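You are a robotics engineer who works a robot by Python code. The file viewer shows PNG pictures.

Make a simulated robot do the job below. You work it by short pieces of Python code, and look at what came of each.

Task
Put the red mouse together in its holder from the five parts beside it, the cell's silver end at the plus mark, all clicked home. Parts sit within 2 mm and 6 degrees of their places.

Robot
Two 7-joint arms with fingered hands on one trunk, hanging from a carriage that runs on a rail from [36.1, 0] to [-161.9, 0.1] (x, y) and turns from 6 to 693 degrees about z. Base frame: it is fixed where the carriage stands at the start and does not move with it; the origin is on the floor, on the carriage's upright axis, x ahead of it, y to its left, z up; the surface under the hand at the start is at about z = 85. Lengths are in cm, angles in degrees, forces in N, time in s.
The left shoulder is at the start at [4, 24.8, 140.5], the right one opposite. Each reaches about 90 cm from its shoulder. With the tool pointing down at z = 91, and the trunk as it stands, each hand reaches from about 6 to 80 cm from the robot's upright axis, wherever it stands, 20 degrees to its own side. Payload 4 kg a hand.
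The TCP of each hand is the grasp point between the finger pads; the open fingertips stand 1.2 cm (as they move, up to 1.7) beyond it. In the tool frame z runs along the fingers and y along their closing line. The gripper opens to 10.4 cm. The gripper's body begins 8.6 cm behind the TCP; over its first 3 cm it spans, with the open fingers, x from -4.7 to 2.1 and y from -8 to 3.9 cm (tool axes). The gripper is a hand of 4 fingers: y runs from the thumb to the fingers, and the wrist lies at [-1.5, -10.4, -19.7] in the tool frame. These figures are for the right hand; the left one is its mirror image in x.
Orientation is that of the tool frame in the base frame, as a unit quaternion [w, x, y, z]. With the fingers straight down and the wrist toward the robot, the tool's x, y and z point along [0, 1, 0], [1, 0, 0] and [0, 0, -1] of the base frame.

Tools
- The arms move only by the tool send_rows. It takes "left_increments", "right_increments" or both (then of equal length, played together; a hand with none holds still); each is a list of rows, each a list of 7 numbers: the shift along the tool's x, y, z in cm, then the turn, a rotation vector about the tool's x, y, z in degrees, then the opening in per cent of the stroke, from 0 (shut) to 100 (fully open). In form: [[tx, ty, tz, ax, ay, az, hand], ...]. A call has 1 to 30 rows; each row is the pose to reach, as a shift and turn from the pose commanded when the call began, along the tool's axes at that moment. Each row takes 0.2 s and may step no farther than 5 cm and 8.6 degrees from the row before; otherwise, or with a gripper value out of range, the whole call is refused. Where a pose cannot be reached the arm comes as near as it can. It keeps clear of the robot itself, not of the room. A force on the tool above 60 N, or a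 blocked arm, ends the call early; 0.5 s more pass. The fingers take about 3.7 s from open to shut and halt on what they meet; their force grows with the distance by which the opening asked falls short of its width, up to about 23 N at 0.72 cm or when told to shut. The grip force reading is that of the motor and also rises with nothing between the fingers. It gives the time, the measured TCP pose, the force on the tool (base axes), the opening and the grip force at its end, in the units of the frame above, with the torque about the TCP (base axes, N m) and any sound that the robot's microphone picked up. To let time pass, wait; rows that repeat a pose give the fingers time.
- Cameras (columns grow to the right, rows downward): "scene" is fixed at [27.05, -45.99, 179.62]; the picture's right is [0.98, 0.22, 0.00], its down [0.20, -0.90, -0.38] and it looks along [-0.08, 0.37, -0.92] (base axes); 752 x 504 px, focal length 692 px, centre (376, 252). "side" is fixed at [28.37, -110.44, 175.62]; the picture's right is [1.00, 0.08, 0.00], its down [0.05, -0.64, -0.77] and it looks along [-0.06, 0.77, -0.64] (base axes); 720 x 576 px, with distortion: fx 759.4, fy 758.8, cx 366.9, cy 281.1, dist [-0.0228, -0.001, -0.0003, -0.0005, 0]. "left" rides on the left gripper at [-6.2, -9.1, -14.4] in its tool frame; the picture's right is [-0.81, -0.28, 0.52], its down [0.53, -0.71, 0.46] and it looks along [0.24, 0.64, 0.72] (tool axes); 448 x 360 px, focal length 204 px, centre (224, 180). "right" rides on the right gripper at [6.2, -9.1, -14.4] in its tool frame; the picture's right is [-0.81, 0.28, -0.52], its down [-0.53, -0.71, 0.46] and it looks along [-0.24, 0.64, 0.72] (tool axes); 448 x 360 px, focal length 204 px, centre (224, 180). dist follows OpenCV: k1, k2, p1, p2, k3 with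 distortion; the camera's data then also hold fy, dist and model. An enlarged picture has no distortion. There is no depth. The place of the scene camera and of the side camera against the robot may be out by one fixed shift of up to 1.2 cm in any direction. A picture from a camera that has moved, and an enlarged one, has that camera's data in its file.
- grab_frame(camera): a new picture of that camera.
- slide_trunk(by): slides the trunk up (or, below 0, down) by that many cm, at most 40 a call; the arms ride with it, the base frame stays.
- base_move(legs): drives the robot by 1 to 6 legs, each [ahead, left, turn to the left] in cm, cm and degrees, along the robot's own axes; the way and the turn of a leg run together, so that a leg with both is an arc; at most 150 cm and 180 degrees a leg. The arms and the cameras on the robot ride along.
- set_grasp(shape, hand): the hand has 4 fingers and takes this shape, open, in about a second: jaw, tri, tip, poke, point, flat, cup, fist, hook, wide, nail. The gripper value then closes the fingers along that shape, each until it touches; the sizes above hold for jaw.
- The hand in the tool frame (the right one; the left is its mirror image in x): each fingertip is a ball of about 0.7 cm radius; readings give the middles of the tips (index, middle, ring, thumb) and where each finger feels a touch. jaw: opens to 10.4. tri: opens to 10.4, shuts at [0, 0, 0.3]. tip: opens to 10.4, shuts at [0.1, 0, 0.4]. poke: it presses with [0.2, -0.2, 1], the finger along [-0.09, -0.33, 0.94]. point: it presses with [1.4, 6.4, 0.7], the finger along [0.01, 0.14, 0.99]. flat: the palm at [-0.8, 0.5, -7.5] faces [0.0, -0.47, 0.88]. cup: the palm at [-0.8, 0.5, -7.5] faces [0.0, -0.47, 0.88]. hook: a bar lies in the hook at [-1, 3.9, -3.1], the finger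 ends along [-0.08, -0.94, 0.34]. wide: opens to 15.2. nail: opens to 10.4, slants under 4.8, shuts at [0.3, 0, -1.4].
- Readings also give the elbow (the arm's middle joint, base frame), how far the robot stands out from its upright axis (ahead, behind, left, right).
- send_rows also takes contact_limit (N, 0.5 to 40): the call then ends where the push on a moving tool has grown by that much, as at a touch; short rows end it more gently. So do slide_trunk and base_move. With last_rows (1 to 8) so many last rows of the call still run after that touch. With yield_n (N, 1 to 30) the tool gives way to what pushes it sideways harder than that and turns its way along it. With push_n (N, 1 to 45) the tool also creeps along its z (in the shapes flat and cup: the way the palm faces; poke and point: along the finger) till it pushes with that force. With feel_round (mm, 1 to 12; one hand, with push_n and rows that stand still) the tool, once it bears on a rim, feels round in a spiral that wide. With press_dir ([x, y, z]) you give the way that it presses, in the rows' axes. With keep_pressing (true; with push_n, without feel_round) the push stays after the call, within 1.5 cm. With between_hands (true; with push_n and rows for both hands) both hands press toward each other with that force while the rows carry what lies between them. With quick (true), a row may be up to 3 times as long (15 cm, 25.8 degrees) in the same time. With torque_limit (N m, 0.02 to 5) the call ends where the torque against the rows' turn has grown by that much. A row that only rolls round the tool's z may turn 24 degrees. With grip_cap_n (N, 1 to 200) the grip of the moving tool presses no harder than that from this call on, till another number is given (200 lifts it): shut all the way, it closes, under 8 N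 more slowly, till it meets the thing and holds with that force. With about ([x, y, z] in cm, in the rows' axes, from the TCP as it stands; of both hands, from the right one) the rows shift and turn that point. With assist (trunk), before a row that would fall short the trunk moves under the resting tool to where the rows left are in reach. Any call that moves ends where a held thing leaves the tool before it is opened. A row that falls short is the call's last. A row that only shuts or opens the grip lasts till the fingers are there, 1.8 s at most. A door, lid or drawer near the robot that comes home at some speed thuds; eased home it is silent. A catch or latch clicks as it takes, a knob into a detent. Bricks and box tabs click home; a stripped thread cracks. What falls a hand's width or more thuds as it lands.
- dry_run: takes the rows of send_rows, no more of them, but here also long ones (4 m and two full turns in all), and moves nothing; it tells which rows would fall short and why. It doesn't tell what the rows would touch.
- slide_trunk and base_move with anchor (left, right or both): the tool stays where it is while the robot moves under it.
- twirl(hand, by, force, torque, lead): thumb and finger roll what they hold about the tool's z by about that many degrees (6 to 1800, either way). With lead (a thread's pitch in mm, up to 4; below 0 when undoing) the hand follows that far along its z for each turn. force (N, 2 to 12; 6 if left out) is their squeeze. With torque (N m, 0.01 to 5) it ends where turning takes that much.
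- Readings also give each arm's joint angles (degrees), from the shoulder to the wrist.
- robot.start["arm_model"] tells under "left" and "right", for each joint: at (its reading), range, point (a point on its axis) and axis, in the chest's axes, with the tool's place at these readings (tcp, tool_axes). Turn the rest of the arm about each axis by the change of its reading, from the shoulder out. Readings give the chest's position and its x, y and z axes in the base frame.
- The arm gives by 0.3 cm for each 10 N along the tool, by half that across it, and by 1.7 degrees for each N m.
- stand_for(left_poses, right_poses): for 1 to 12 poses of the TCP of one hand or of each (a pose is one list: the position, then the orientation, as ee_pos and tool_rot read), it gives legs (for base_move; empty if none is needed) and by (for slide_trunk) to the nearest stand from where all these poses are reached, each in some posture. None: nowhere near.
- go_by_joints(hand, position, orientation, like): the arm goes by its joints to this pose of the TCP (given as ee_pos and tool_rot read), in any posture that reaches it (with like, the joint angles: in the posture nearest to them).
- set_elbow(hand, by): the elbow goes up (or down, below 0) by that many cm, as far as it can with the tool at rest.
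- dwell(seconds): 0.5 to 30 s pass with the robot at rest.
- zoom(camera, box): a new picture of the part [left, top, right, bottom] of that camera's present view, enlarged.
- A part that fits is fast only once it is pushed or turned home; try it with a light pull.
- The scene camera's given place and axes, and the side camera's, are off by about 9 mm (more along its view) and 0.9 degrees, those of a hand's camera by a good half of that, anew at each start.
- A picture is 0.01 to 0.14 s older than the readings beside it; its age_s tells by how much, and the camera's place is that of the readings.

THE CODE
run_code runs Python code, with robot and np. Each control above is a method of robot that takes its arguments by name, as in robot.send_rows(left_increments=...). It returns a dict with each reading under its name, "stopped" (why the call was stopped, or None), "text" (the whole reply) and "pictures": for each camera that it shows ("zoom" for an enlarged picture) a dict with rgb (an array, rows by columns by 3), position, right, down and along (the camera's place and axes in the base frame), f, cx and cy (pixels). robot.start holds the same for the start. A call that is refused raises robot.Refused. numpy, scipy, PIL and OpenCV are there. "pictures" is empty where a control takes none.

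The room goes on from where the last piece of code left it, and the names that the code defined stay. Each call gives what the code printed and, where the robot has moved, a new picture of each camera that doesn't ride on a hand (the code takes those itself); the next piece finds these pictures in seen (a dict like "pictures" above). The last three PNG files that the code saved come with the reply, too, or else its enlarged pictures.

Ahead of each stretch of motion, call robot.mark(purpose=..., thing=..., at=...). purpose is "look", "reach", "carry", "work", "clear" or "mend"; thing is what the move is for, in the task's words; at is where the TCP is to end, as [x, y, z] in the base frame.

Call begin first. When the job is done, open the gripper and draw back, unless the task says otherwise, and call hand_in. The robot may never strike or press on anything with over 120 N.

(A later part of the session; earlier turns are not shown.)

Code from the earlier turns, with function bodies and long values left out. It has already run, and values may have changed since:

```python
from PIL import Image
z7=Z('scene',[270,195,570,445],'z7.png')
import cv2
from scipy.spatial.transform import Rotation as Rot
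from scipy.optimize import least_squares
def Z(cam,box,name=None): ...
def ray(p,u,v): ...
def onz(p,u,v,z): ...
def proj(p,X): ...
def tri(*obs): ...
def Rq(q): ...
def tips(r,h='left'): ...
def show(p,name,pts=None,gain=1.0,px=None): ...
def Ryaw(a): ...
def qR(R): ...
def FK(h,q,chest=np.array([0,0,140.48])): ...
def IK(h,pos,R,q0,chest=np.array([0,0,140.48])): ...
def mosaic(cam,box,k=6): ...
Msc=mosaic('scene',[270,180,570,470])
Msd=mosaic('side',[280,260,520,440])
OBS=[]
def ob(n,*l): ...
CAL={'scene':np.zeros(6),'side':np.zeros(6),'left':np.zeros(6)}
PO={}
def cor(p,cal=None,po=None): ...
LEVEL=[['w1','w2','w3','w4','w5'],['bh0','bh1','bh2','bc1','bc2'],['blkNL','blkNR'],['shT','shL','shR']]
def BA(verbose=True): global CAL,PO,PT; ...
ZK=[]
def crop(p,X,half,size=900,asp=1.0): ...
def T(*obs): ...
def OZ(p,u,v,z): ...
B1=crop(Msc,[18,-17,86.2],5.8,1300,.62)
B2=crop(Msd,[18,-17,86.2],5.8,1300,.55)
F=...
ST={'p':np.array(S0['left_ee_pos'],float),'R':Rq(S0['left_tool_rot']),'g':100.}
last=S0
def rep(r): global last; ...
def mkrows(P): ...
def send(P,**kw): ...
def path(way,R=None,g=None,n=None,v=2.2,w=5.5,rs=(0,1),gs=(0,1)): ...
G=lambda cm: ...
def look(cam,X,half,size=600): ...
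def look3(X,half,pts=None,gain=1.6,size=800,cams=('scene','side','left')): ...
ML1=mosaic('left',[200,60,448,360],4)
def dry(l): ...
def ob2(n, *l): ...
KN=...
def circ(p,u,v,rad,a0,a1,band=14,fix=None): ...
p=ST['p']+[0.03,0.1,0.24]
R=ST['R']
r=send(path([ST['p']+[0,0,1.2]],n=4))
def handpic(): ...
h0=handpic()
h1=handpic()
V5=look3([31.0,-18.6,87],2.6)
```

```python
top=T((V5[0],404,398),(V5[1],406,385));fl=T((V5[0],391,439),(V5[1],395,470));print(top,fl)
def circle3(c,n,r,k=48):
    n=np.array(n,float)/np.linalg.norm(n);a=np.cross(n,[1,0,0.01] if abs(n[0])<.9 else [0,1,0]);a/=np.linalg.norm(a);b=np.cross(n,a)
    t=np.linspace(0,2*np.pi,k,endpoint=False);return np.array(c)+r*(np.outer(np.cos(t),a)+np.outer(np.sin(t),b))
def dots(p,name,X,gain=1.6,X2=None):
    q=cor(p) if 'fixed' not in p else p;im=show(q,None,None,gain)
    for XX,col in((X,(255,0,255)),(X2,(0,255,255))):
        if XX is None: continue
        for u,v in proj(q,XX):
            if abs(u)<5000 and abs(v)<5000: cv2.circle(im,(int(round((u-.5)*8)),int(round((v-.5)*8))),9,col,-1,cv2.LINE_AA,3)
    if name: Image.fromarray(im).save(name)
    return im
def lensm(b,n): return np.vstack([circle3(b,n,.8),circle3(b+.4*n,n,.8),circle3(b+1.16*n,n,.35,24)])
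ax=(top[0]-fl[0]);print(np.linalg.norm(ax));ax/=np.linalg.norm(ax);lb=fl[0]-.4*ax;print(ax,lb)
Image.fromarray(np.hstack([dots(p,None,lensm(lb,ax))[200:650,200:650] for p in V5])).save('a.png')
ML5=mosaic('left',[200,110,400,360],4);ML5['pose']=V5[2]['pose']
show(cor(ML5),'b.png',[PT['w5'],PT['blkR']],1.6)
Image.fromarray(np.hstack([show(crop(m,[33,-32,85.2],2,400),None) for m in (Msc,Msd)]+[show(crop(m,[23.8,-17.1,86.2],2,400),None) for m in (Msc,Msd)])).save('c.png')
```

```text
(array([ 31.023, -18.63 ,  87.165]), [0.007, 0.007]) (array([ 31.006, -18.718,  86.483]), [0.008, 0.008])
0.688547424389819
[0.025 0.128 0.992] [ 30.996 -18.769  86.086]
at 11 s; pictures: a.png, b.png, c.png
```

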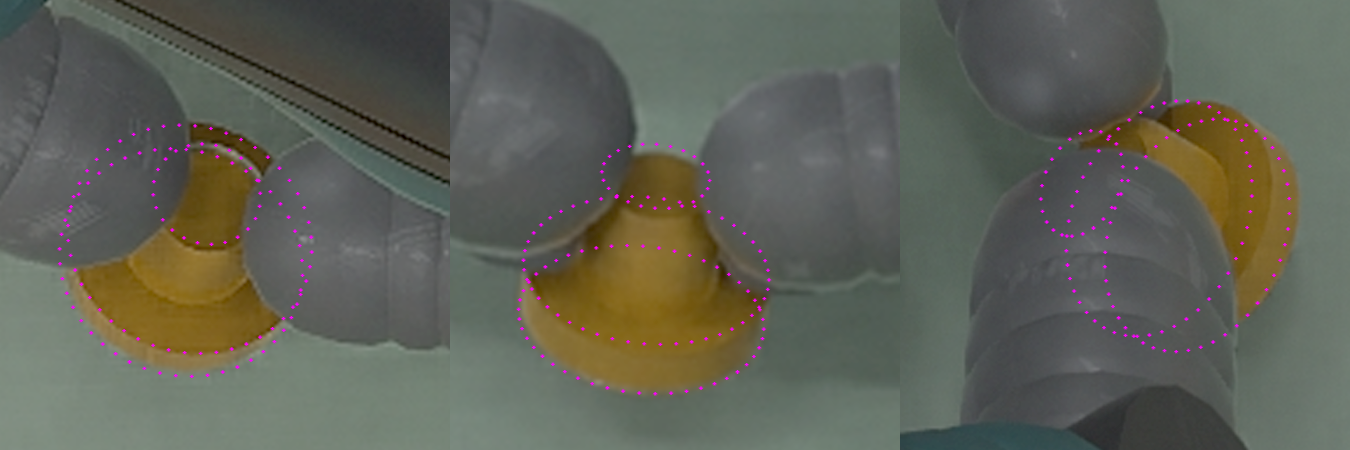

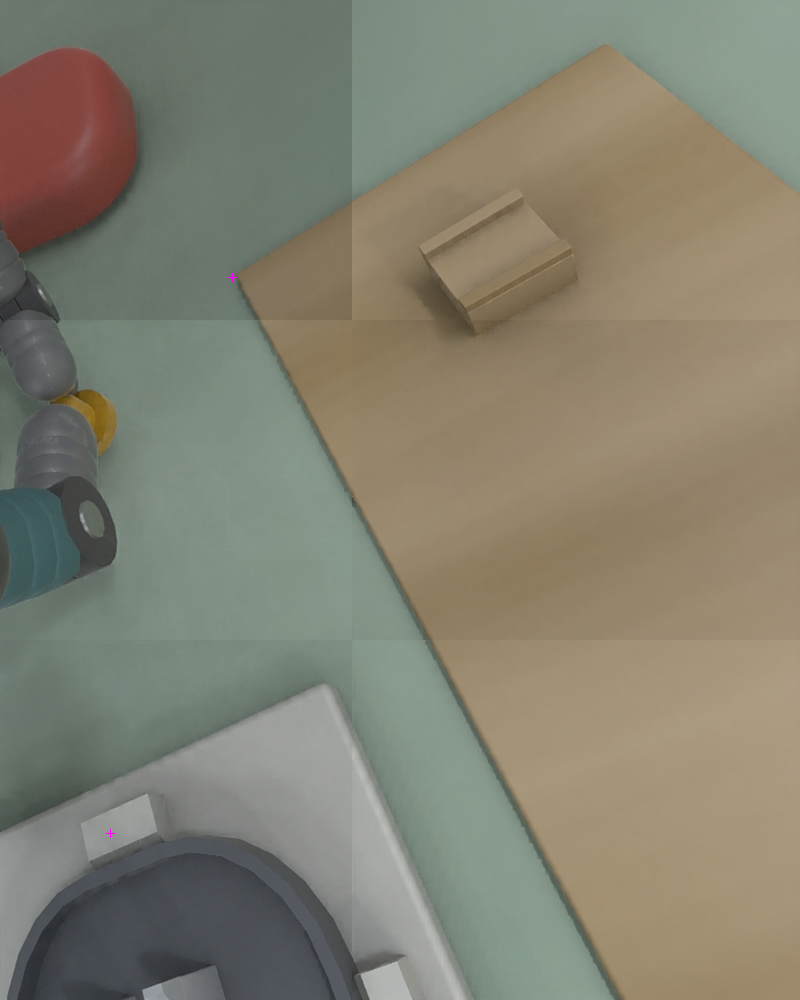

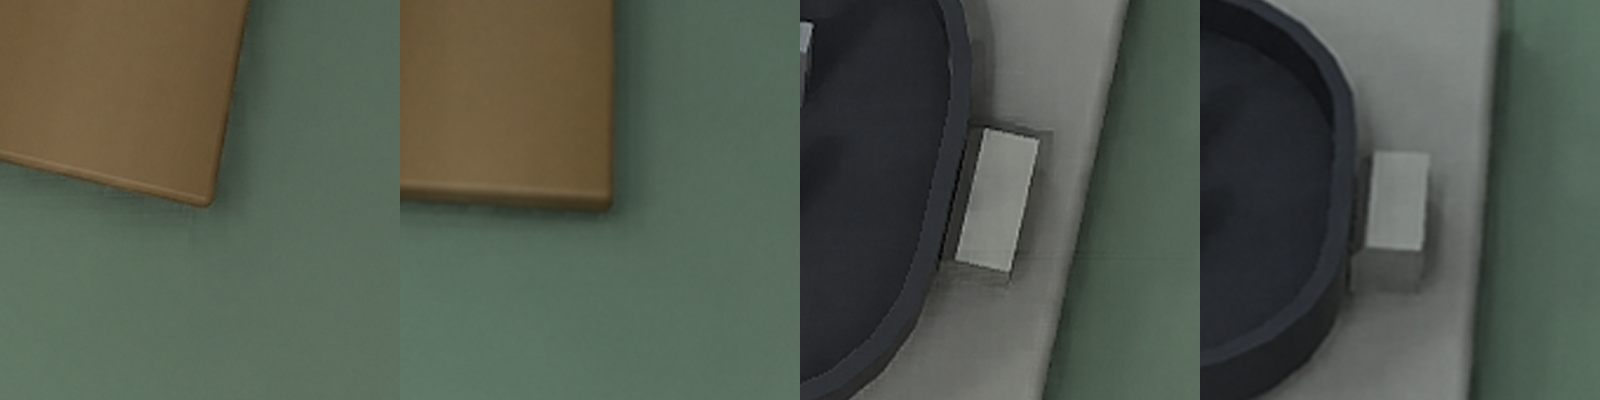

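```python
ST['p']=ST['p']+[-0.12,-0.1,-0.02]
LB=np.array([-0.45,-0.28,0.1]);LA=Ryaw(0).T@np.array([0.04,0.09,1.]);LA/=np.linalg.norm(LA)
def level(R,a):
    v=R@a;k=np.cross(v,[0,0,1]);return Rot.from_rotvec(k/np.linalg.norm(k)*np.arccos(v[2])).as_matrix()@R
RING=T((B1,651,411),(B2,652,364))[0];print(RING)
Rl=level(Ryaw(-90),LA)
tg=RING+[0,0,.7]-Rl@LB
P=path([[29,-18.1,88.6],[21,-17.5,89.3],tg+[0.3,0,1.4],tg],Rl,n=22,rs=(0,.8))
print(robot.dry_run(left_increments=mkrows(P))['text'])
r=send(P)
V6=look3(RING+[0,0,.5],4.5,size=1000)
h2=handpic();print(np.abs(h2['rgb'][120:250,100:210].astype(int)-h1['rgb'][120:250,100:210]).mean())
```

```text
[ 18.125 -17.112  86.141]
every row is in reach
left fingertips at the last pose, as now bent (base frame): [[18.0, -18.0, 88.2], [18.8, -16.8, 92.4], [20.5, -16.5, 93.3], [18.1, -16.1, 88.4]]
t 15.5 stop: None | pos [18.5, -17.4, 86.88] cmd [ 18.56 -17.39  86.99] rot err [-0.14  0.1   0.34] F [0.0, -0.3, 0.8] M [0.0, -0.01, 0.01] w 0.27 gf 3.2
    left_fingertips: [[-0.42, 0.74, -1.28], [0.81, -0.32, -5.41], [2.42, -0.59, -6.24], [-0.28, -1.17, -1.49]] | left_touch: [[-0.31, 0.22, -0.77], -, -, [-0.34, -0.73, -0.8]] | left_joint angles: [48.0, 7.0, -114.5, 99.7, 16.6, -40.7, 32.0] | left_elbow: [27.61, 26.03, 117.45] | left joints allow a turn about the tool's z of: [30.0, -100.0] | chest position: [-0.03, 0.02, 140.49]
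14.201282051282051
at 16 s; pictures: scene, side, a.png, b.png, c.png
```

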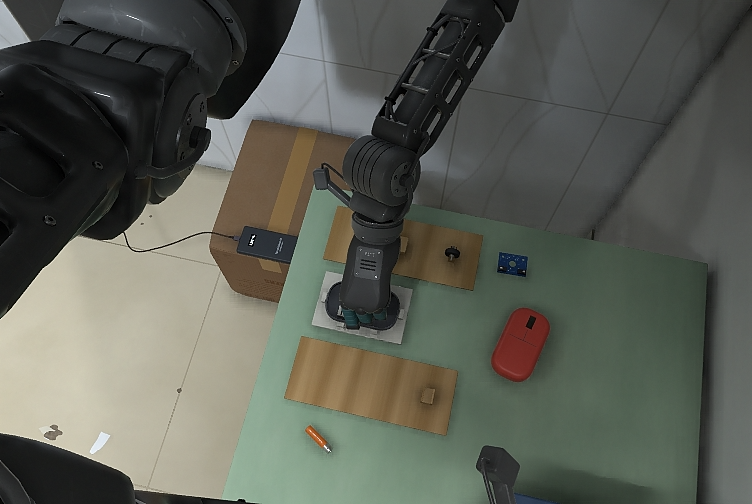

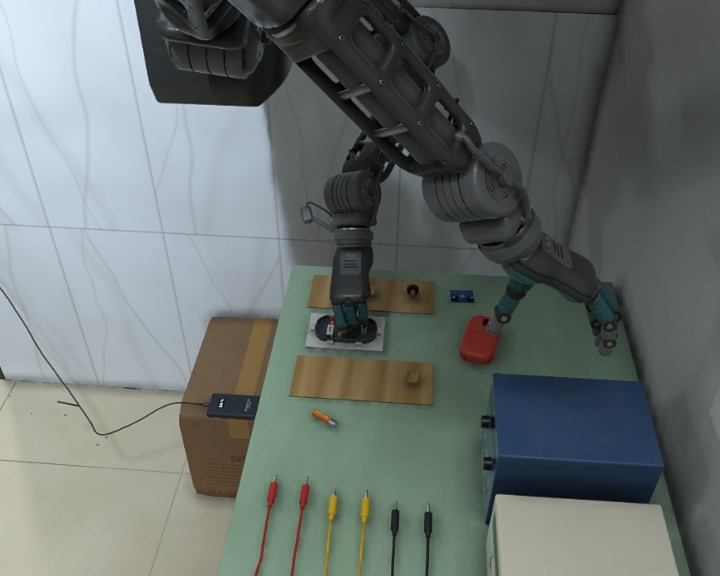

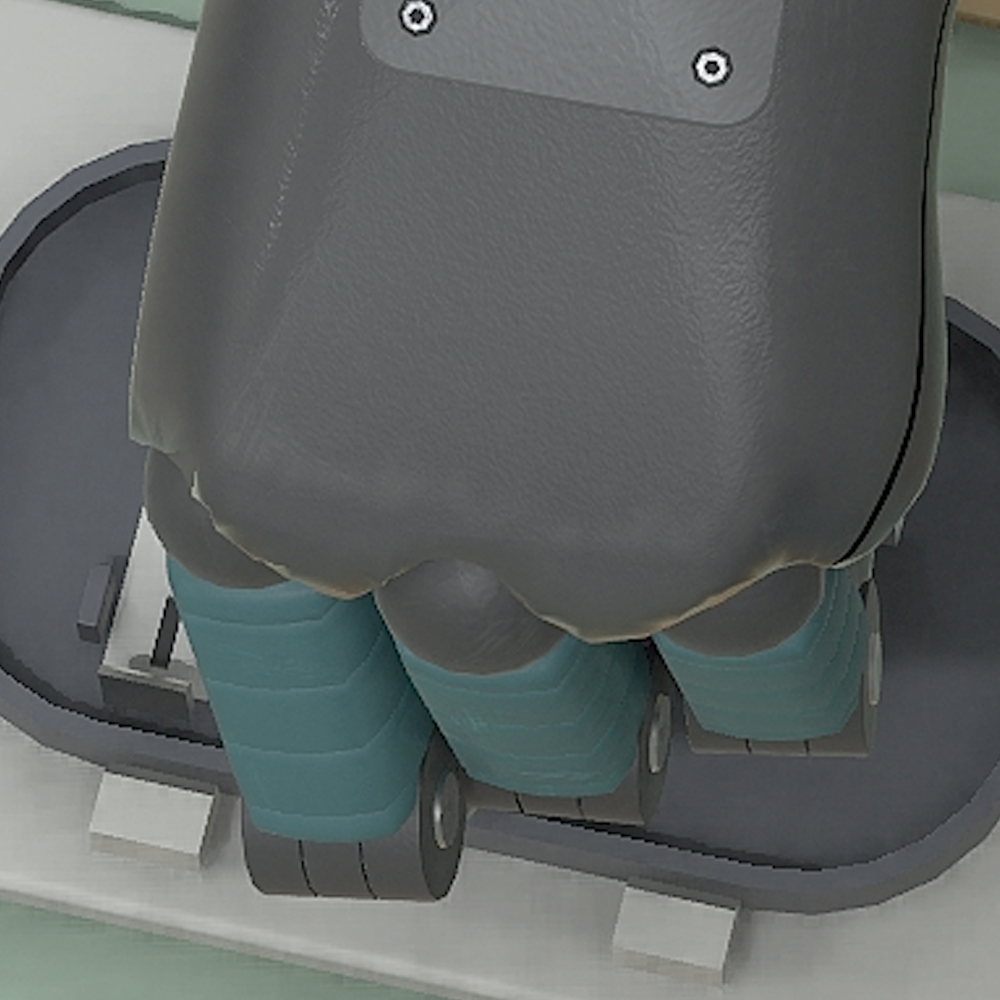

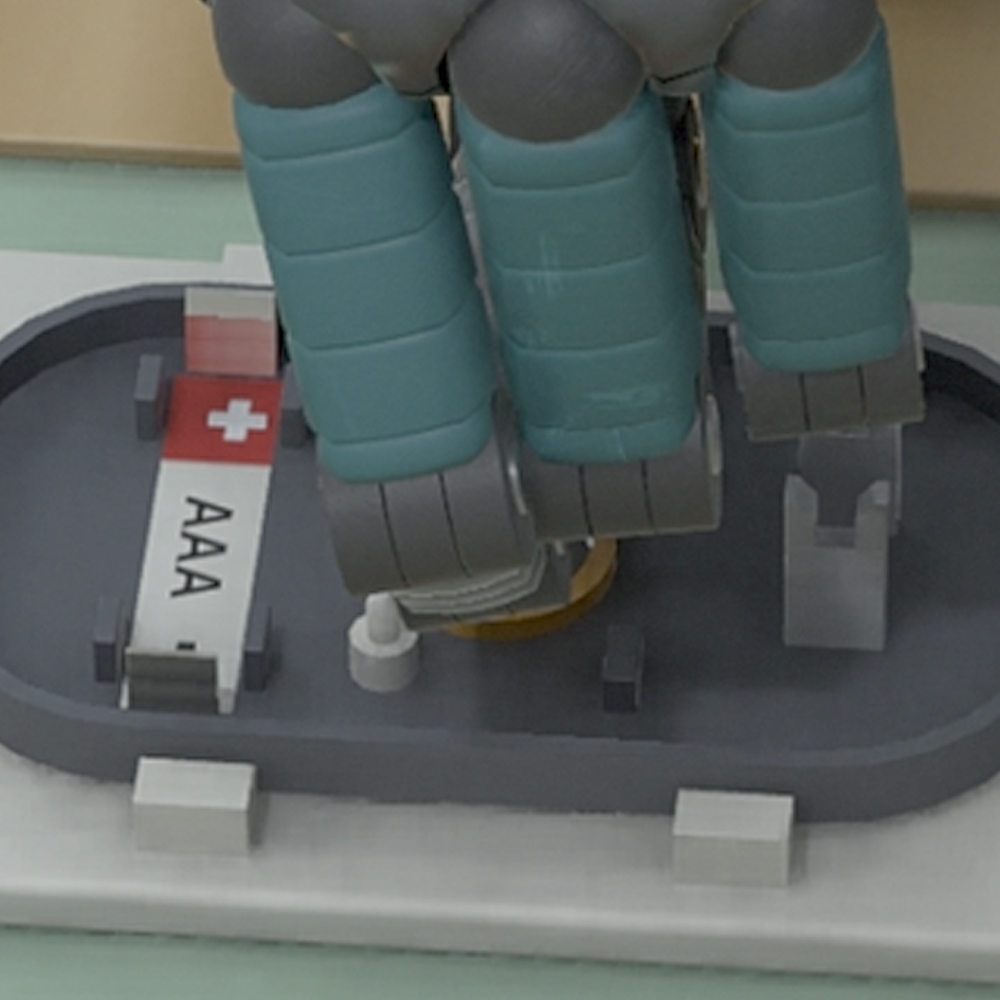

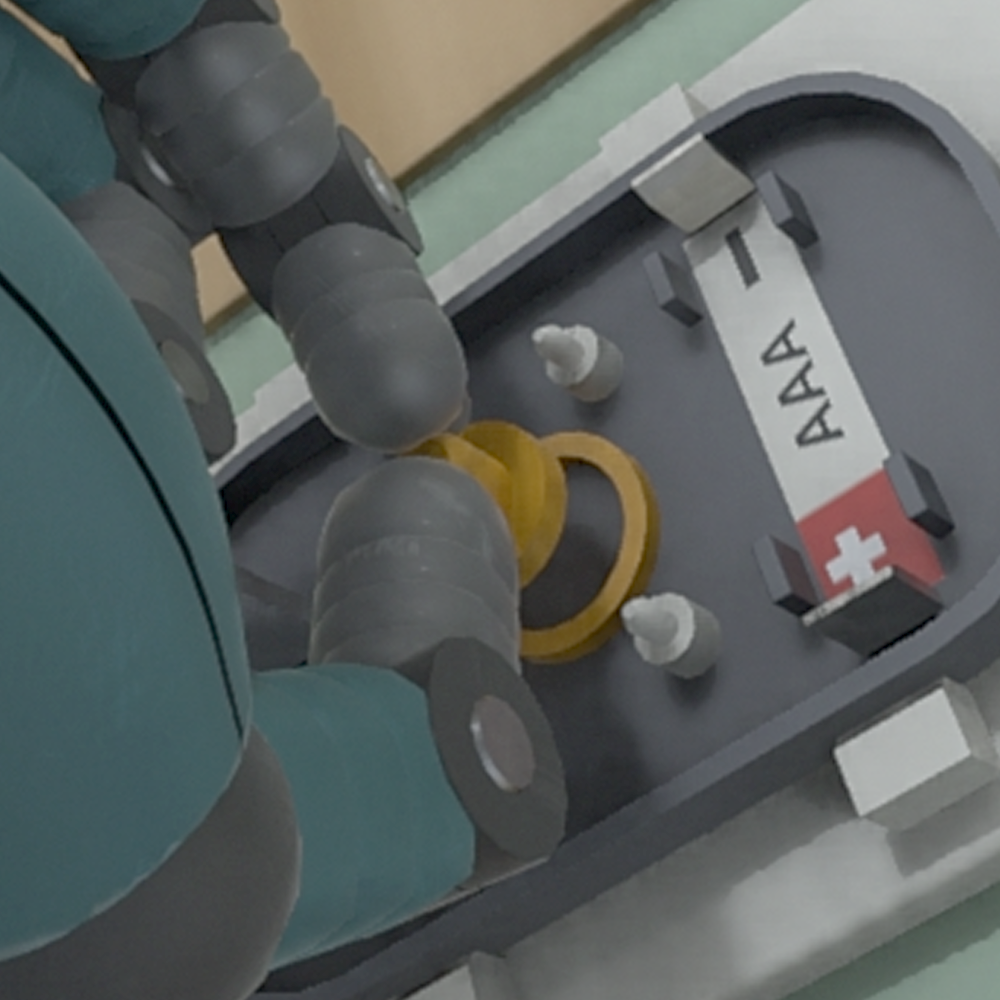

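```python
ML6=mosaic('left',[190,60,448,360],4);ML6['pose']=V6[2]['pose']
show(cor(ML6),'a.png',None,1.6)
H1=crop(Msc,[18.1,-17.1,86.2],7.5,1300,.75);H2=crop(Msd,[18.1,-17.1,86.2],7.5,1300,.55)
show(H1,'b.png',gain=1.2);show(H2,'c.png',gain=1.2)
```

```text
at 16 s; pictures: a.png, b.png, c.png
```

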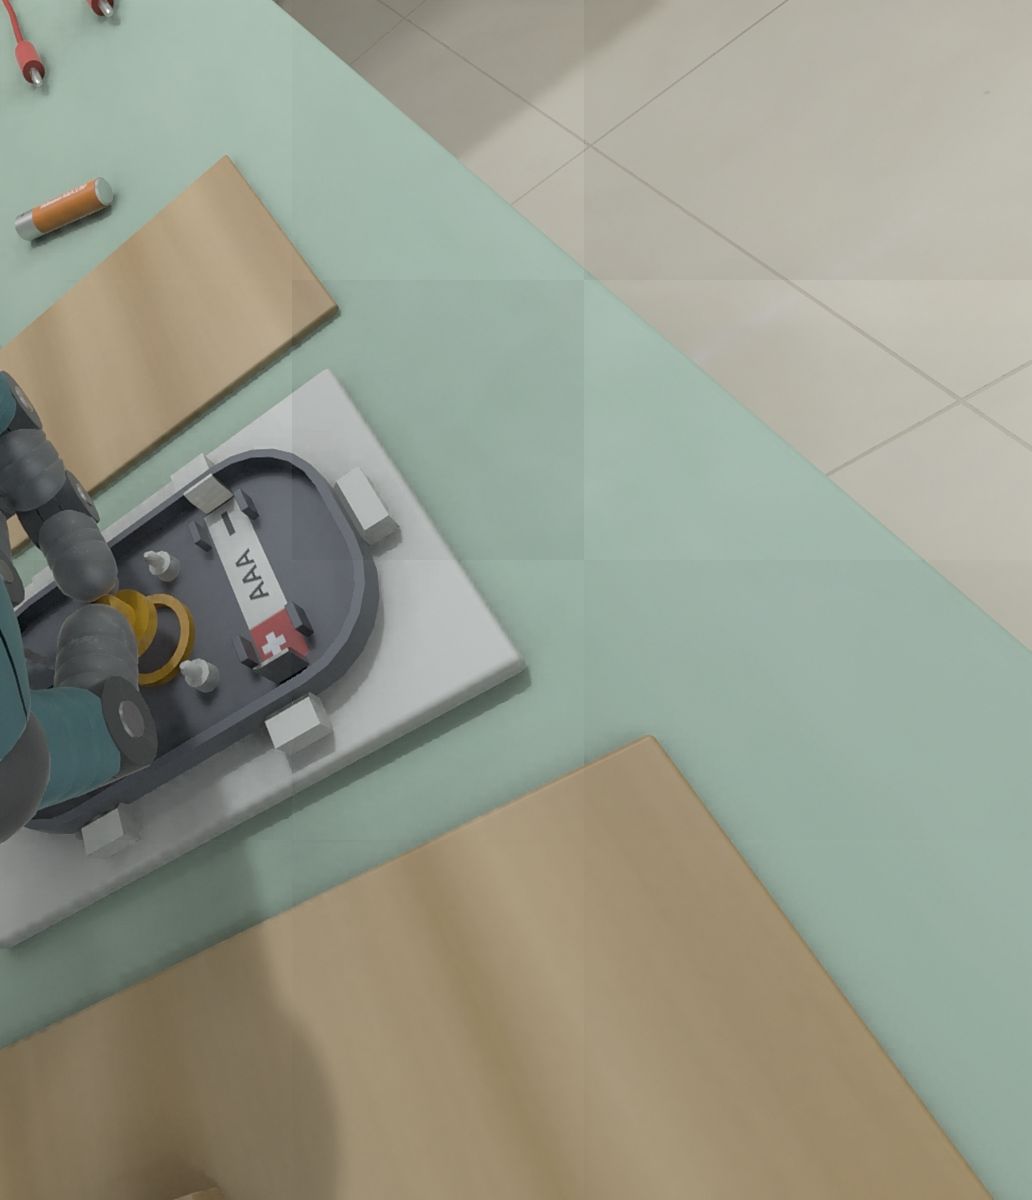

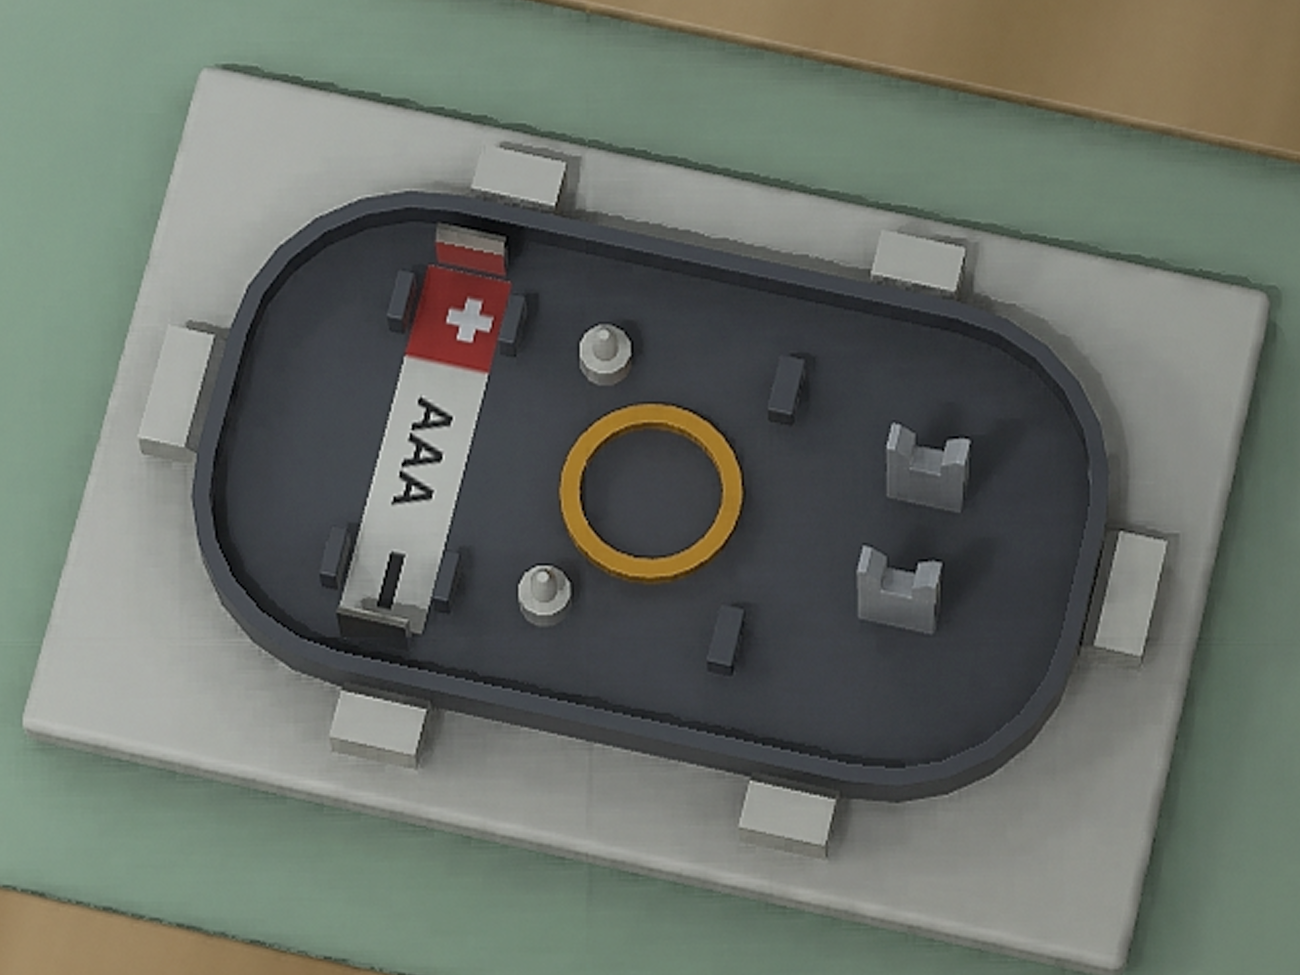

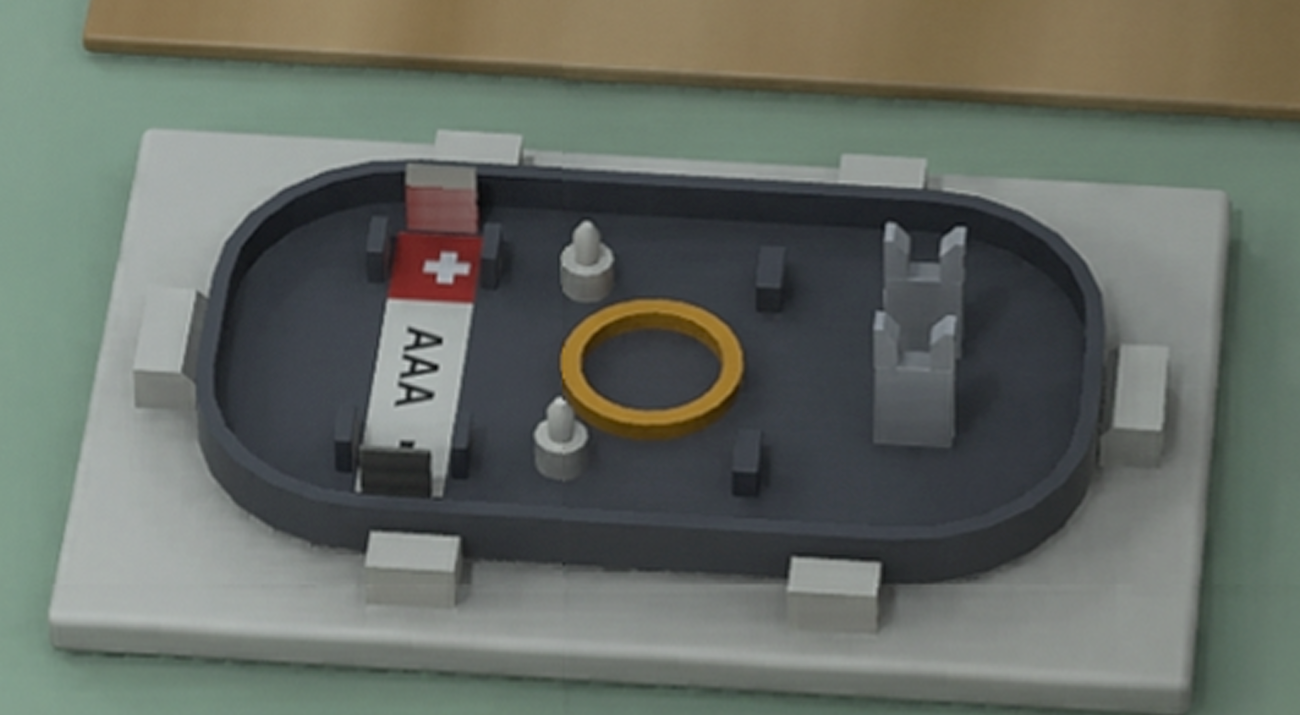

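```python
OBS[:]=[o for o in OBS if o[0]!='blkR']
h=V6[2]
ob2('plus',(h,856,556),(B1,415,190),(B2,386,241))
for k,uv in {'redl':(887,468),'redr':(796,520),'pinA_tip':(629,612),'pinB_tip':(538,334),'pinA_sh':(664,628),'pinB_sh':(572,355)}.items(): ob2(k,(B1,*F[k][0]),(B2,*F[k][1]),(h,*uv))
ob2('ring',(B1,651,411),(B2,652,364))
ob2('minus',(h,753,284),(B1,321,492),(B2,336,466))
ob2('FL_ol',(H1,484,145),(H2,437,130),(h,972,756));ob2('FL_or',(H1,567,162),(H2,522,133),(h,864,819))
ob2('FR_ol',(H1,882,227),(H2,841,154),(ML6,124,835));ob2('FR_or',(H1,966,244),(H2,927,158),(ML6,88,855))
ob2('L_of',(H1,172,324),(H2,150,288),(ML6,389,515));ob2('L_on',(H1,140,438),(H2,135,370),(ML6,357,467))
ob2('R_of',(H1,1167,540),(H2,1169,347),(ML5,81,824),(ML1,131,1021));ob2('R_on',(H1,1142,655),(H2,1163,431),(ML5,148,794),(ML1,195,995))
ob2('R_if',(H1,1121,531),(H2,1120,345),(ML5,91,863),(ML1,140,1058));ob2('R_in',(H1,1095,646),(H2,1114,429),(ML5,159,832),(ML1,205,1031))
ob2('NL_ol',(H1,331,737),(H2,364,568),(h,681,85))
ob2('w3',(ML6,652,735));ob2('w4',(ML6,338,307));ob2('w5',(ML5,236,275))
ob2('w6',(crop(Msc,[33,-32,85.2],2,400),211,203),(crop(Msd,[33,-32,85.2],2,400),211,195),(ML5,607,44),(ML1,618,291))
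ob2('w7',(z7,103,408),(ML6,226,155))
LEVEL[0]+=['w6','w7'];LEVEL[2]+=['FL_ol','FL_or','FR_ol','FR_or','L_of','L_on','R_of','R_on','R_if','R_in','NL_ol']
KN[:]=[(X,{k:p[k] for k in p if k!='pose'},u,v,.1 if p['cam']=='left' else .18) for X,p,u,v,s in KN]
from scipy.sparse import lil_matrix
def BA(verbose=True):
    global CAL,PO,PT
    names=sorted({o[0] for o in OBS});ps=sorted({o[1]['pose'] for o in OBS if 'pose' in o[1]})
    X0=np.array([tri(*[(cor(p),u,v) for n,p,u,v in OBS if n==m])[0] for m in names])
    cams=list(CAL)
    def un(x):
        cal={c:x[6*i:6*i+6] for i,c in enumerate(cams)};k=6*len(cams)
        po={c:x[k+6*i:k+6*i+6] for i,c in enumerate(ps)};k+=6*len(ps)
        return cal,po,dict(zip(names,x[k:].reshape(-1,3)))
    def f(x):
        cal,po,P=un(x);r=[];ca={}
        def pr(p,X):
            key=(p['cam'],p.get('pose'),tuple(p['position']))
            if key not in ca:
                q=cor(p,cal,po);ca[key]=(q['position'],np.stack([q['right'],q['down'],q['along']]))
            o,R=ca[key];d=R@(X-o);return np.array([p['cx']+p['f']*d[0]/d[2],p['cy']+p['f']*d[1]/d[2]]),d[2]
        for n,p,u,v in OBS: r+=list((pr(p,P[n])[0]-[u,v])/1.0)
        for X,p,u,v,s in KN:
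            a,d=pr(p,X);r+=list((a-[u,v])*d/p['f']/s)
        for c in cams:
            s=(.5,.5) if c=='left' else (1.1,.9)
            r+=list(cal[c][:3]/s[0])+list(cal[c][3:]/s[1])
        for c in ps: r+=list(po[c][:3]/.12)+list(po[c][3:]/.15)
        for L in LEVEL:
            z=np.array([P[n][2] for n in L]);r+=list((z-z.mean())/.02)
        for n,z,s in ZK: r.append((P[n][2]-z)/s)
        return np.array(r)
    x0=np.r_[np.concatenate([CAL[c] for c in cams]),np.concatenate([PO.get(c,np.zeros(6)) for c in ps]),X0.ravel()]
    s=least_squares(f,x0,loss='soft_l1',f_scale=2,x_scale='jac')
    CAL,PO,PT=un(s.x)
    if verbose:
        print(CAL,PO)
        for n in names: print(n,PT[n],[tuple((s.fun[2*i:2*i+2]).round(1).tolist()) for i,o in enumerate(OBS) if o[0]==n])
BA()
RING=PT['ring']
fl=T((V5[0],391,439),(V5[1],395,470))[0];ax=Ryaw(0)@LA;lb=fl-.4*ax
def camR(p):
    q=cor(p);return q['position'],np.stack([q['right'],q['down'],q['along']],1)
o5,R5=camR(V5[2]);o6,R6=camR(V6[2])
lb6=o6+R6@R5.T@(lb-o5);ax6=R6@R5.T@ax;print(lb,lb6,ax6,RING)
dots(V5[2],'a.png',lensm(lb,ax))
dots(crop(V6[2],RING+[0,0,.5],2.2,800),'b.png',lensm(lb6,ax6),X2=np.vstack([circle3(RING,[0,0,1],.825),circle3(RING,[0,0,1],1.05)]))
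```

```text
{'scene': array([-0.033,  0.065, -0.338, -0.075, -0.295, -0.176]), 'side': array([-0.307,  0.821,  0.635,  0.101,  0.409, -0.198]), 'left': array([ 0.526,  0.022, -0.612, -0.135, -0.063, -0.275])} {'p0': array([ 0.015, -0.005,  0.032,  0.044,  0.007,  0.001]), 't10.80': array([-0.099,  0.104, -0.03 , -0.063, -0.031,  0.024]), 't15.50': array([-0.068, -0.09 , -0.014,  0.02 , -0.037, -0.006]), 't4.80': array([-0.004,  0.076, -0.033, -0.083, -0.06 , -0.058])}
FL_ol [ 15.224 -13.312  86.098] [(-0.0, -0.5), (0.4, 0.4), (0.1, -0.2)]
FL_or [ 16.22  -13.298  86.098] [(-0.1, -0.7), (0.0, 0.7), (-0.2, -0.1)]
FR_ol [ 20.012 -13.301  86.1  ] [(-0.1, 0.5), (0.3, -0.5), (0.3, 0.1)]
FR_or [ 21.01  -13.3    86.099] [(-0.4, 0.9), (-0.4, -0.2), (-0.3, 0.8)]
L_of [ 12.189 -16.303  86.103] [(-1.0, 0.4), (0.0, -0.0), (-0.2, 0.9)]
L_on [ 12.206 -17.721  86.108] [(0.4, 0.0), (0.2, 0.5), (0.5, -0.1)]
NL_ol [ 15.213 -20.693  86.083] [(-0.4, -0.7), (0.4, 0.0), (-0.7, -0.5)]
R_if [ 23.505 -16.314  86.094] [(-0.5, 0.2), (0.3, -0.2), (-0.7, -0.3), (0.5, 0.2)]
R_in [ 23.511 -17.715  86.095] [(-0.0, -0.3), (-0.3, -0.5), (-0.0, 0.4), (0.3, -0.8)]
R_of [ 24.08  -16.311  86.1  ] [(0.9, 0.8), (0.5, -0.1), (0.1, -0.1), (-0.1, 1.3)]
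R_on [ 24.071 -17.716  86.097] [(0.4, 0.4), (-0.4, -0.2), (0.4, 0.2), (-0.6, -0.1)]
bc1 [35.897 -4.166 85.022] [(0.6, -0.2), (-0.5, 0.1), (0.2, 0.1)]
bc2 [40.067 -3.957 85.024] [(-0.7, -0.2), (0.0, 0.2), (-0.2, -0.6)]
bh0 [38.048 -5.547 85.02 ] [(0.5, -0.3), (0.1, -0.0), (0.4, 0.2)]
bh1 [36.507 -4.71  85.027] [(-0.2, -0.2), (0.4, 0.6), (-0.1, 0.1)]
bh2 [39.509 -4.568 85.02 ] [(0.1, -0.2), (0.4, -0.2), (0.4, 0.1)]
blkNL [ 15.733 -20.421  86.098] [(0.5, 0.1), (-0.4, -0.0)]
blkNR [ 20.517 -20.393  86.099] [(-0.1, -0.1), (0.1, 0.1)]
i1 [ 32.863 -18.469  89.057] [(0.6, 0.3), (-0.2, -1.1), (0.6, 0.4)]
lens0 [ 31.274 -18.56   86.048] [(0.1, -0.1), (0.2, -0.4), (0.5, 0.1)]
minus [ 15.419 -18.325  85.826] [(0.1, -0.3), (0.7, -0.1), (-0.5, 0.1)]
pinA_sh [ 17.228 -15.533  86.212] [(0.1, -0.1), (0.5, -0.1), (0.3, -0.3)]
pinA_tip [ 17.222 -15.483  86.788] [(-0.2, 0.6), (-0.2, -0.4), (-0.0, 0.3)]
pinB_sh [ 17.219 -18.519  86.224] [(0.1, 0.2), (-0.2, -0.2), (0.0, 0.0)]
pinB_tip [ 17.213 -18.483  86.8  ] [(-0.2, 0.4), (-0.3, -0.2), (-0.1, 0.3)]
plus [ 15.542 -15.381  85.832] [(0.1, -0.1), (0.2, 0.0), (-0.1, 0.0), (-0.2, -0.1), (-0.3, 0.2)]
redl [ 14.947 -15.946  85.828] [(1.7, -0.4), (1.0, -0.1), (1.3, -1.7)]
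redr [ 15.916 -15.968  85.834] [(-0.2, -0.2), (-0.3, 0.3), (-0.3, 0.2)]
ring [ 18.116 -17.002  86.047] [(0.3, 0.6), (0.1, 0.1), (-0.1, -0.5), (-0.2, -0.2)]
shL [ 38.872 -16.845  87.018] [(-0.0, -0.1), (0.4, 0.0), (0.1, 0.1)]
shR [ 42.953 -17.86   87.02 ] [(0.0, -0.2), (-0.3, 0.3), (-0.1, -0.1)]
shT [ 40.92  -17.331  87.016] [(-0.4, -0.7), (-0.5, 0.2), (-0.0, -0.8)]
sl1 [ 41.419 -13.496  86.993] [(0.2, 0.2), (1.0, -0.1), (0.2, 0.7)]
sl2 [ 42.291 -13.718  87.018] [(-0.4, 0.1), (0.4, -0.1), (-0.1, 0.0)]
sl3 [ 40.965 -15.341  86.988] [(0.4, 0.4), (-0.7, -0.2), (-0.1, 0.0)]
sw1 [36.465 -6.823 85.7  ] [(0.2, -0.1), (0.5, 0.2), (0.2, 0.3)]
sw2 [39.762 -6.676 85.704] [(0.4, -0.0), (0.0, 0.1), (0.2, 0.3)]
t1 [ 29.569 -18.381  89.124] [(-0.7, -0.6), (0.2, 0.9), (-0.3, -0.5)]
w1 [33.093 -2.06  85.13 ] [(-0.2, 0.6), (-0.8, 0.3), (-0.7, -0.1)]
w2 [ 33.09  -10.948  85.121] [(-0.4, 0.7), (-0.6, -1.2), (-0.3, -0.3)]
w3 [ 10.64  -10.975  85.118] [(-0.8, -0.1), (-0.1, -0.4), (-0.4, 0.2)]
w4 [ 10.631 -23.02   85.116] [(-0.1, -0.5), (0.3, 0.1), (-0.2, -0.6)]
w5 [ 33.082 -23.031  85.115] [(-0.6, 0.2), (-0.6, 0.0), (-1.6, -1.0), (0.4, 0.0)]
w6 [ 33.097 -31.961  85.136] [(0.1, -0.3), (-0.0, 1.1), (-0.3, -0.1), (0.1, 0.4)]
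w7 [ 10.652 -31.925  85.131] [(-0.4, 0.6), (0.3, 0.6)]
[ 31.005 -18.687  85.983] [ 18.179 -17.055  86.762] [0.003 0.003 1.   ] [ 18.116 -17.002  86.047]
at 16 s; pictures: a.png, b.png
```

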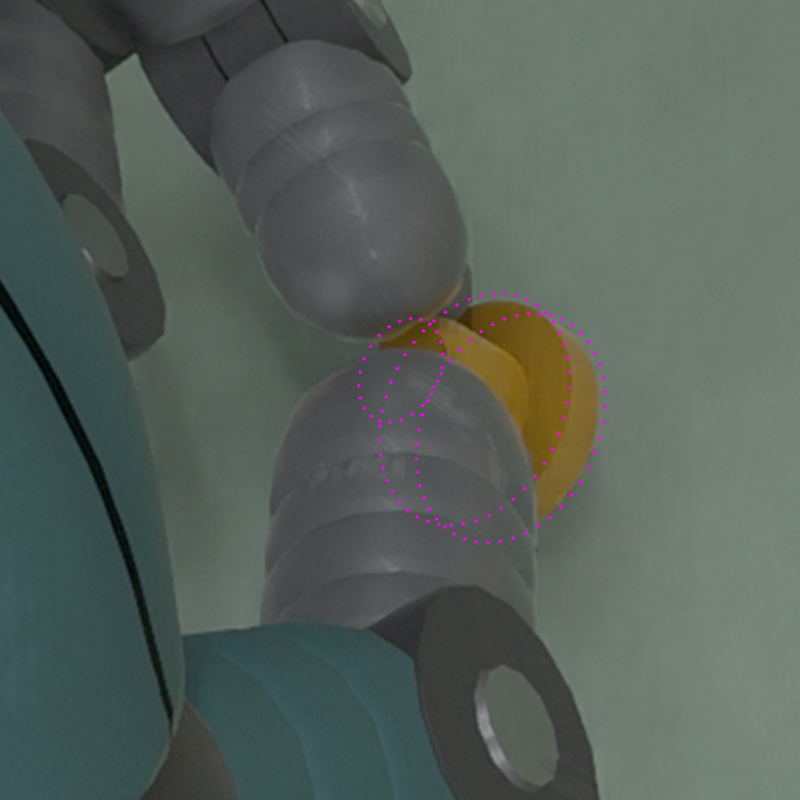

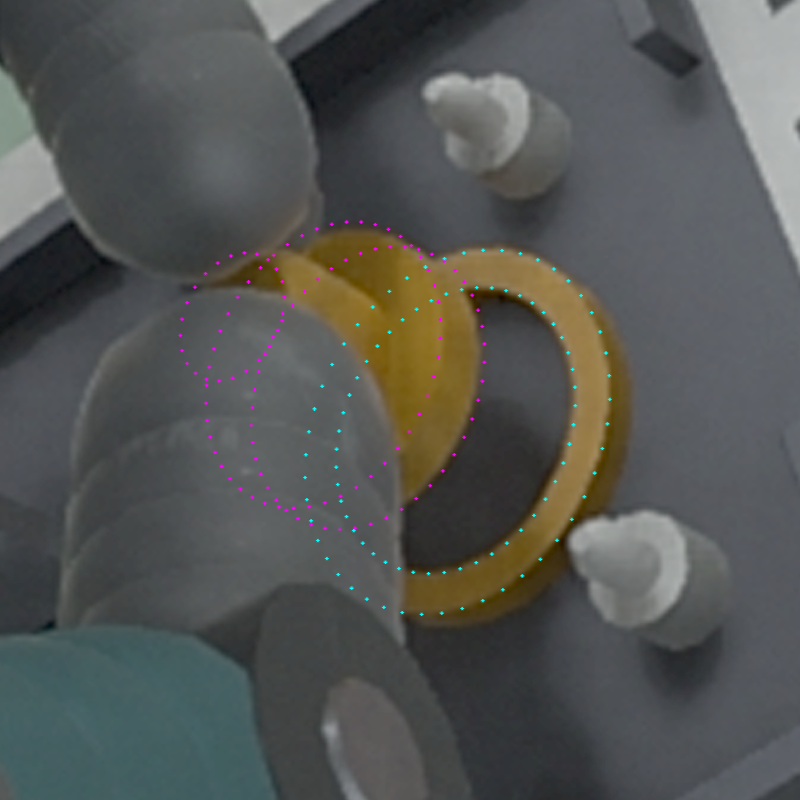

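```python
def gray(p): 
    if '_g' not in p or p['_g'].shape!=p['rgb'].shape[:2]: p['_g']=np.log(cv2.cvtColor(p['rgb'],cv2.COLOR_RGB2GRAY).astype(np.float32)+8)
    return p['_g']
def ortho(p,X,half,res=.02):
    n=int(round(half/res));g=np.arange(-n,n+1)*res
    xx,yy=np.meshgrid(g,-g);W=np.stack([xx+X[0],yy+X[1],0*xx+X[2]],-1)
    uv=(proj(cor(p),W.reshape(-1,3)).reshape(2*n+1,2*n+1,2)-.5).astype(np.float32)
    ok=uv.min()>=0 and uv[...,0].max()<p['rgb'].shape[1] and uv[...,1].max()<p['rgb'].shape[0]
    return cv2.remap(p['rgb'],uv[...,0],uv[...,1],cv2.INTER_CUBIC),ok
def locate(ref,names,box=(190,60,448,360),verbose=True,thr=.75):
    M=mosaic('left',list(box),4);M['pose']='t%.2f'%last['time'];PO[M['pose']]=np.zeros(6)
    lg=lambda a:np.log(cv2.cvtColor(a,cv2.COLOR_RGB2GRAY).astype(np.float32)+8)
    for it in range(2):
        O=[]
        for n in names:
            X=PT[n] if isinstance(n,str) else np.array(n)
            a,k1=ortho(ref,X,.3);b,k2=ortho(M,X,.8 if it==0 else .44)
            if not(k1 and k2): continue
            c=cv2.matchTemplate(lg(b),lg(a),cv2.TM_CCOEFF_NORMED);j,i=np.unravel_index(c.argmax(),c.shape)
            if c.max()<thr or min(i,j)==0 or max(i,j)==len(c)-1: continue
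            sp=lambda l,m,r:.5*(l-r)/(l-2*m+r)
            m=(len(c)-1)/2;d=np.array([i+sp(*c[j,i-1:i+2])-m,-(j+sp(*c[j-1:j+2,i])-m),0])*.02
            O.append((n,X,proj(cor(M),X+d)))
        f=lambda x:np.r_[np.concatenate([proj(cor(M,None,{M['pose']:x}),X)-uv for n,X,uv in O])/.5,x[:3]/.15,x[3:]/.08]
        s=least_squares(f,PO[M['pose']],loss='cauchy',f_scale=2);PO[M['pose']]=s.x
    if verbose: print('loc',s.x,len(O),np.abs(s.fun[:-6]*.5).reshape(-1,2).max(1).round(1))
    return M
NB=['plus','minus','redr','pinA_sh','pinB_sh','FL_ol','FL_or','FR_ol','FR_or','L_of','L_on','NL_ol','w3','w4','w7',(15.42,-17,85.83)]
lbc=R6.T@(lb6+[0,.035,0]-o6)
r=send(path([ST['p']+[-.06,.02,-.58]],n=4))
M7=locate(ML6,NB);o7,R7=camR(M7);lb7=o7+R7@lbc;print(lb7,lb7-RING)
dots(look('left',RING+[0,0,.5],2.2,800),'b.png',lensm(lb7,ax6),X2=np.vstack([circle3(RING,[0,0,1],.825),circle3(RING,[0,0,1],1.05)]))
```

```text
t 16.8 stop: None | pos [18.35, -17.46, 86.35] cmd [ 18.5  -17.37  86.41] rot err [-0.14  0.1   0.34] F [-0.1, 0.6, -0.7] M [0.02, -0.01, 0.03] w 0.27 gf 2.9
    left_fingertips: [[-0.42, 0.74, -1.28], [0.81, -0.32, -5.41], [2.42, -0.59, -6.24], [-0.28, -1.17, -1.49]] | left_touch: [[-0.34, 0.25, -0.77], -, -, [-0.24, -0.72, -0.73]] | left_joint angles: [47.4, 6.9, -114.6, 98.9, 16.1, -40.2, 32.0] | left_elbow: [26.93, 25.96, 117.48] | left joints allow a turn about the tool's z of: [30.0, -100.0] | chest position: [-0.03, 0.01, 140.49]
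loc [-0.074  0.038 -0.12   0.029 -0.016  0.036] 16 [0.3 0.  0.1 0.1 0.2 0.1 0.2 0.2 0.2 0.1 0.2 0.3 0.1 0.2 0.1 0. ]
[ 18.065 -17.057  86.271] [-0.052 -0.055  0.225]
at 17 s; pictures: scene, side, b.png
```

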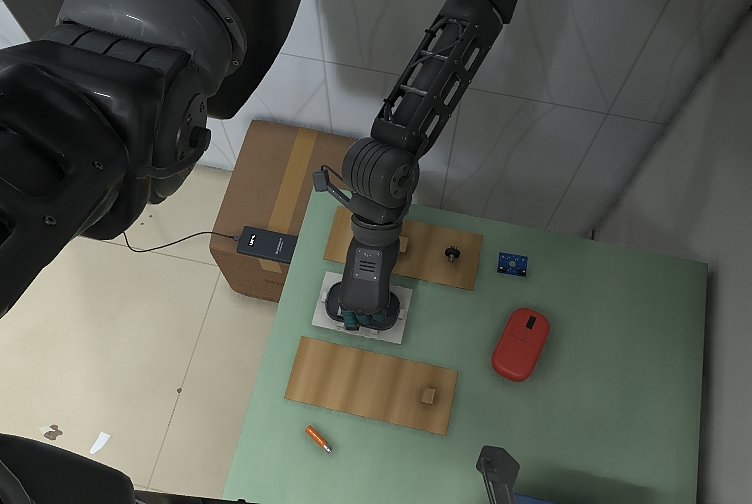

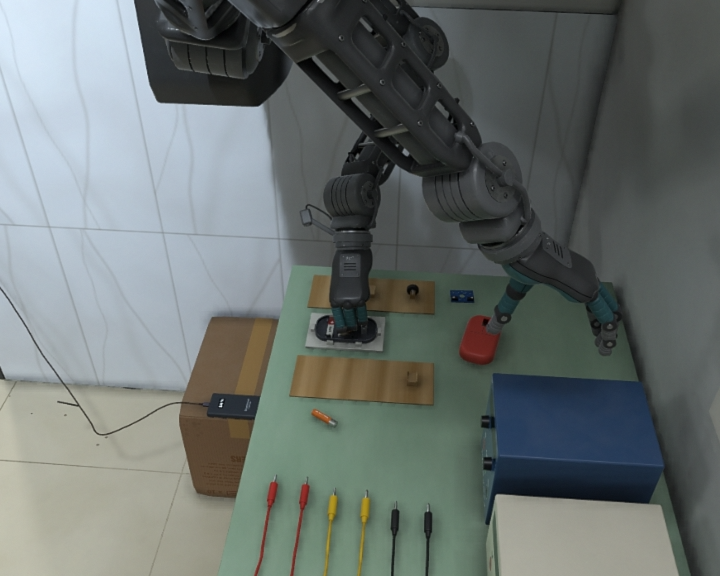

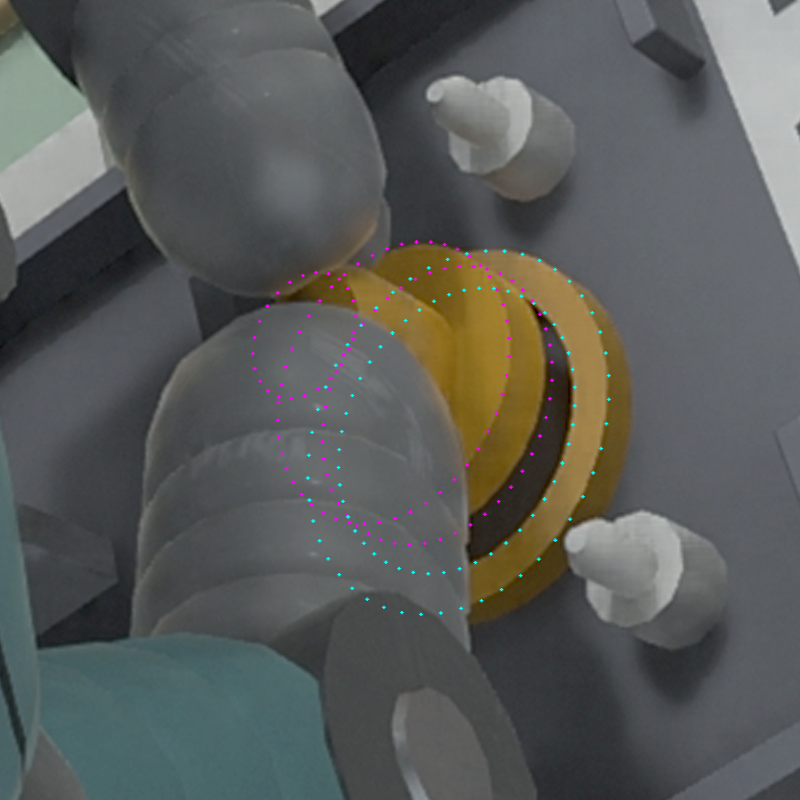

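```python
p0=ST['p'].copy();R=ST['R']
r=send([(p0+[.04,.05,-d],R,0) for d in (.08,.18,.28,.38,.48,.56)],contact_limit=3)
M7=locate(ML6,NB);o7,R7=camR(M7);lb7=o7+R7@lbc;print(lb7,lb7-RING)
pp=look('left',RING+[0,0,.5],2.2,800)
dots(pp,'b.png',lensm(lb7,ax6),X2=lensm(RING-[0,0,.25],np.array([0,0,1.])));show(pp,'a.png',None,1.6)
```

```text
t 18.8 stop: stopped in row 6 (left hand): the force on the tool changed by as much as was asked; the commanded pose now lies on the row's line, as far along as the tool got | pos [18.47, -17.32, 86.03] cmd [ 18.54 -17.32  86.03] rot err [-0.14  0.1   0.34] F [0.0, 0.0, 1.7] M [0.03, -0.04, 0.0] w 0.35 gf 3.7
    left_fingertips: [[-0.42, 0.74, -1.28], [0.81, -0.32, -5.41], [2.42, -0.59, -6.24], [-0.28, -1.17, -1.49]] | left_touch: [[-0.36, 0.23, -0.78], -, -, [-0.33, -0.74, -0.9]] | left_joint angles: [47.0, 6.8, -114.7, 98.2, 15.9, -39.7, 31.9] | left_elbow: [26.75, 25.88, 117.01] | left joints allow a turn about the tool's z of: [30.0, -100.0] | chest position: [-0.03, 0.02, 140.49] | stopped in row 6 (left hand): the force on the tool changed by as much as was asked; the commanded pose now lies on the row's line, as far along as the tool got
loc [-0.085  0.005 -0.044  0.054  0.022 -0.069] 15 [1.7 0.6 0.9 1.1 0.4 0.8 0.4 0.8 0.3 0.5 0.8 0.1 0.3 0.3 0.8]
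[ 18.11  -17.024  85.849] [-0.006 -0.022 -0.197]
at 19 s; pictures: scene, side, b.png, a.png
```

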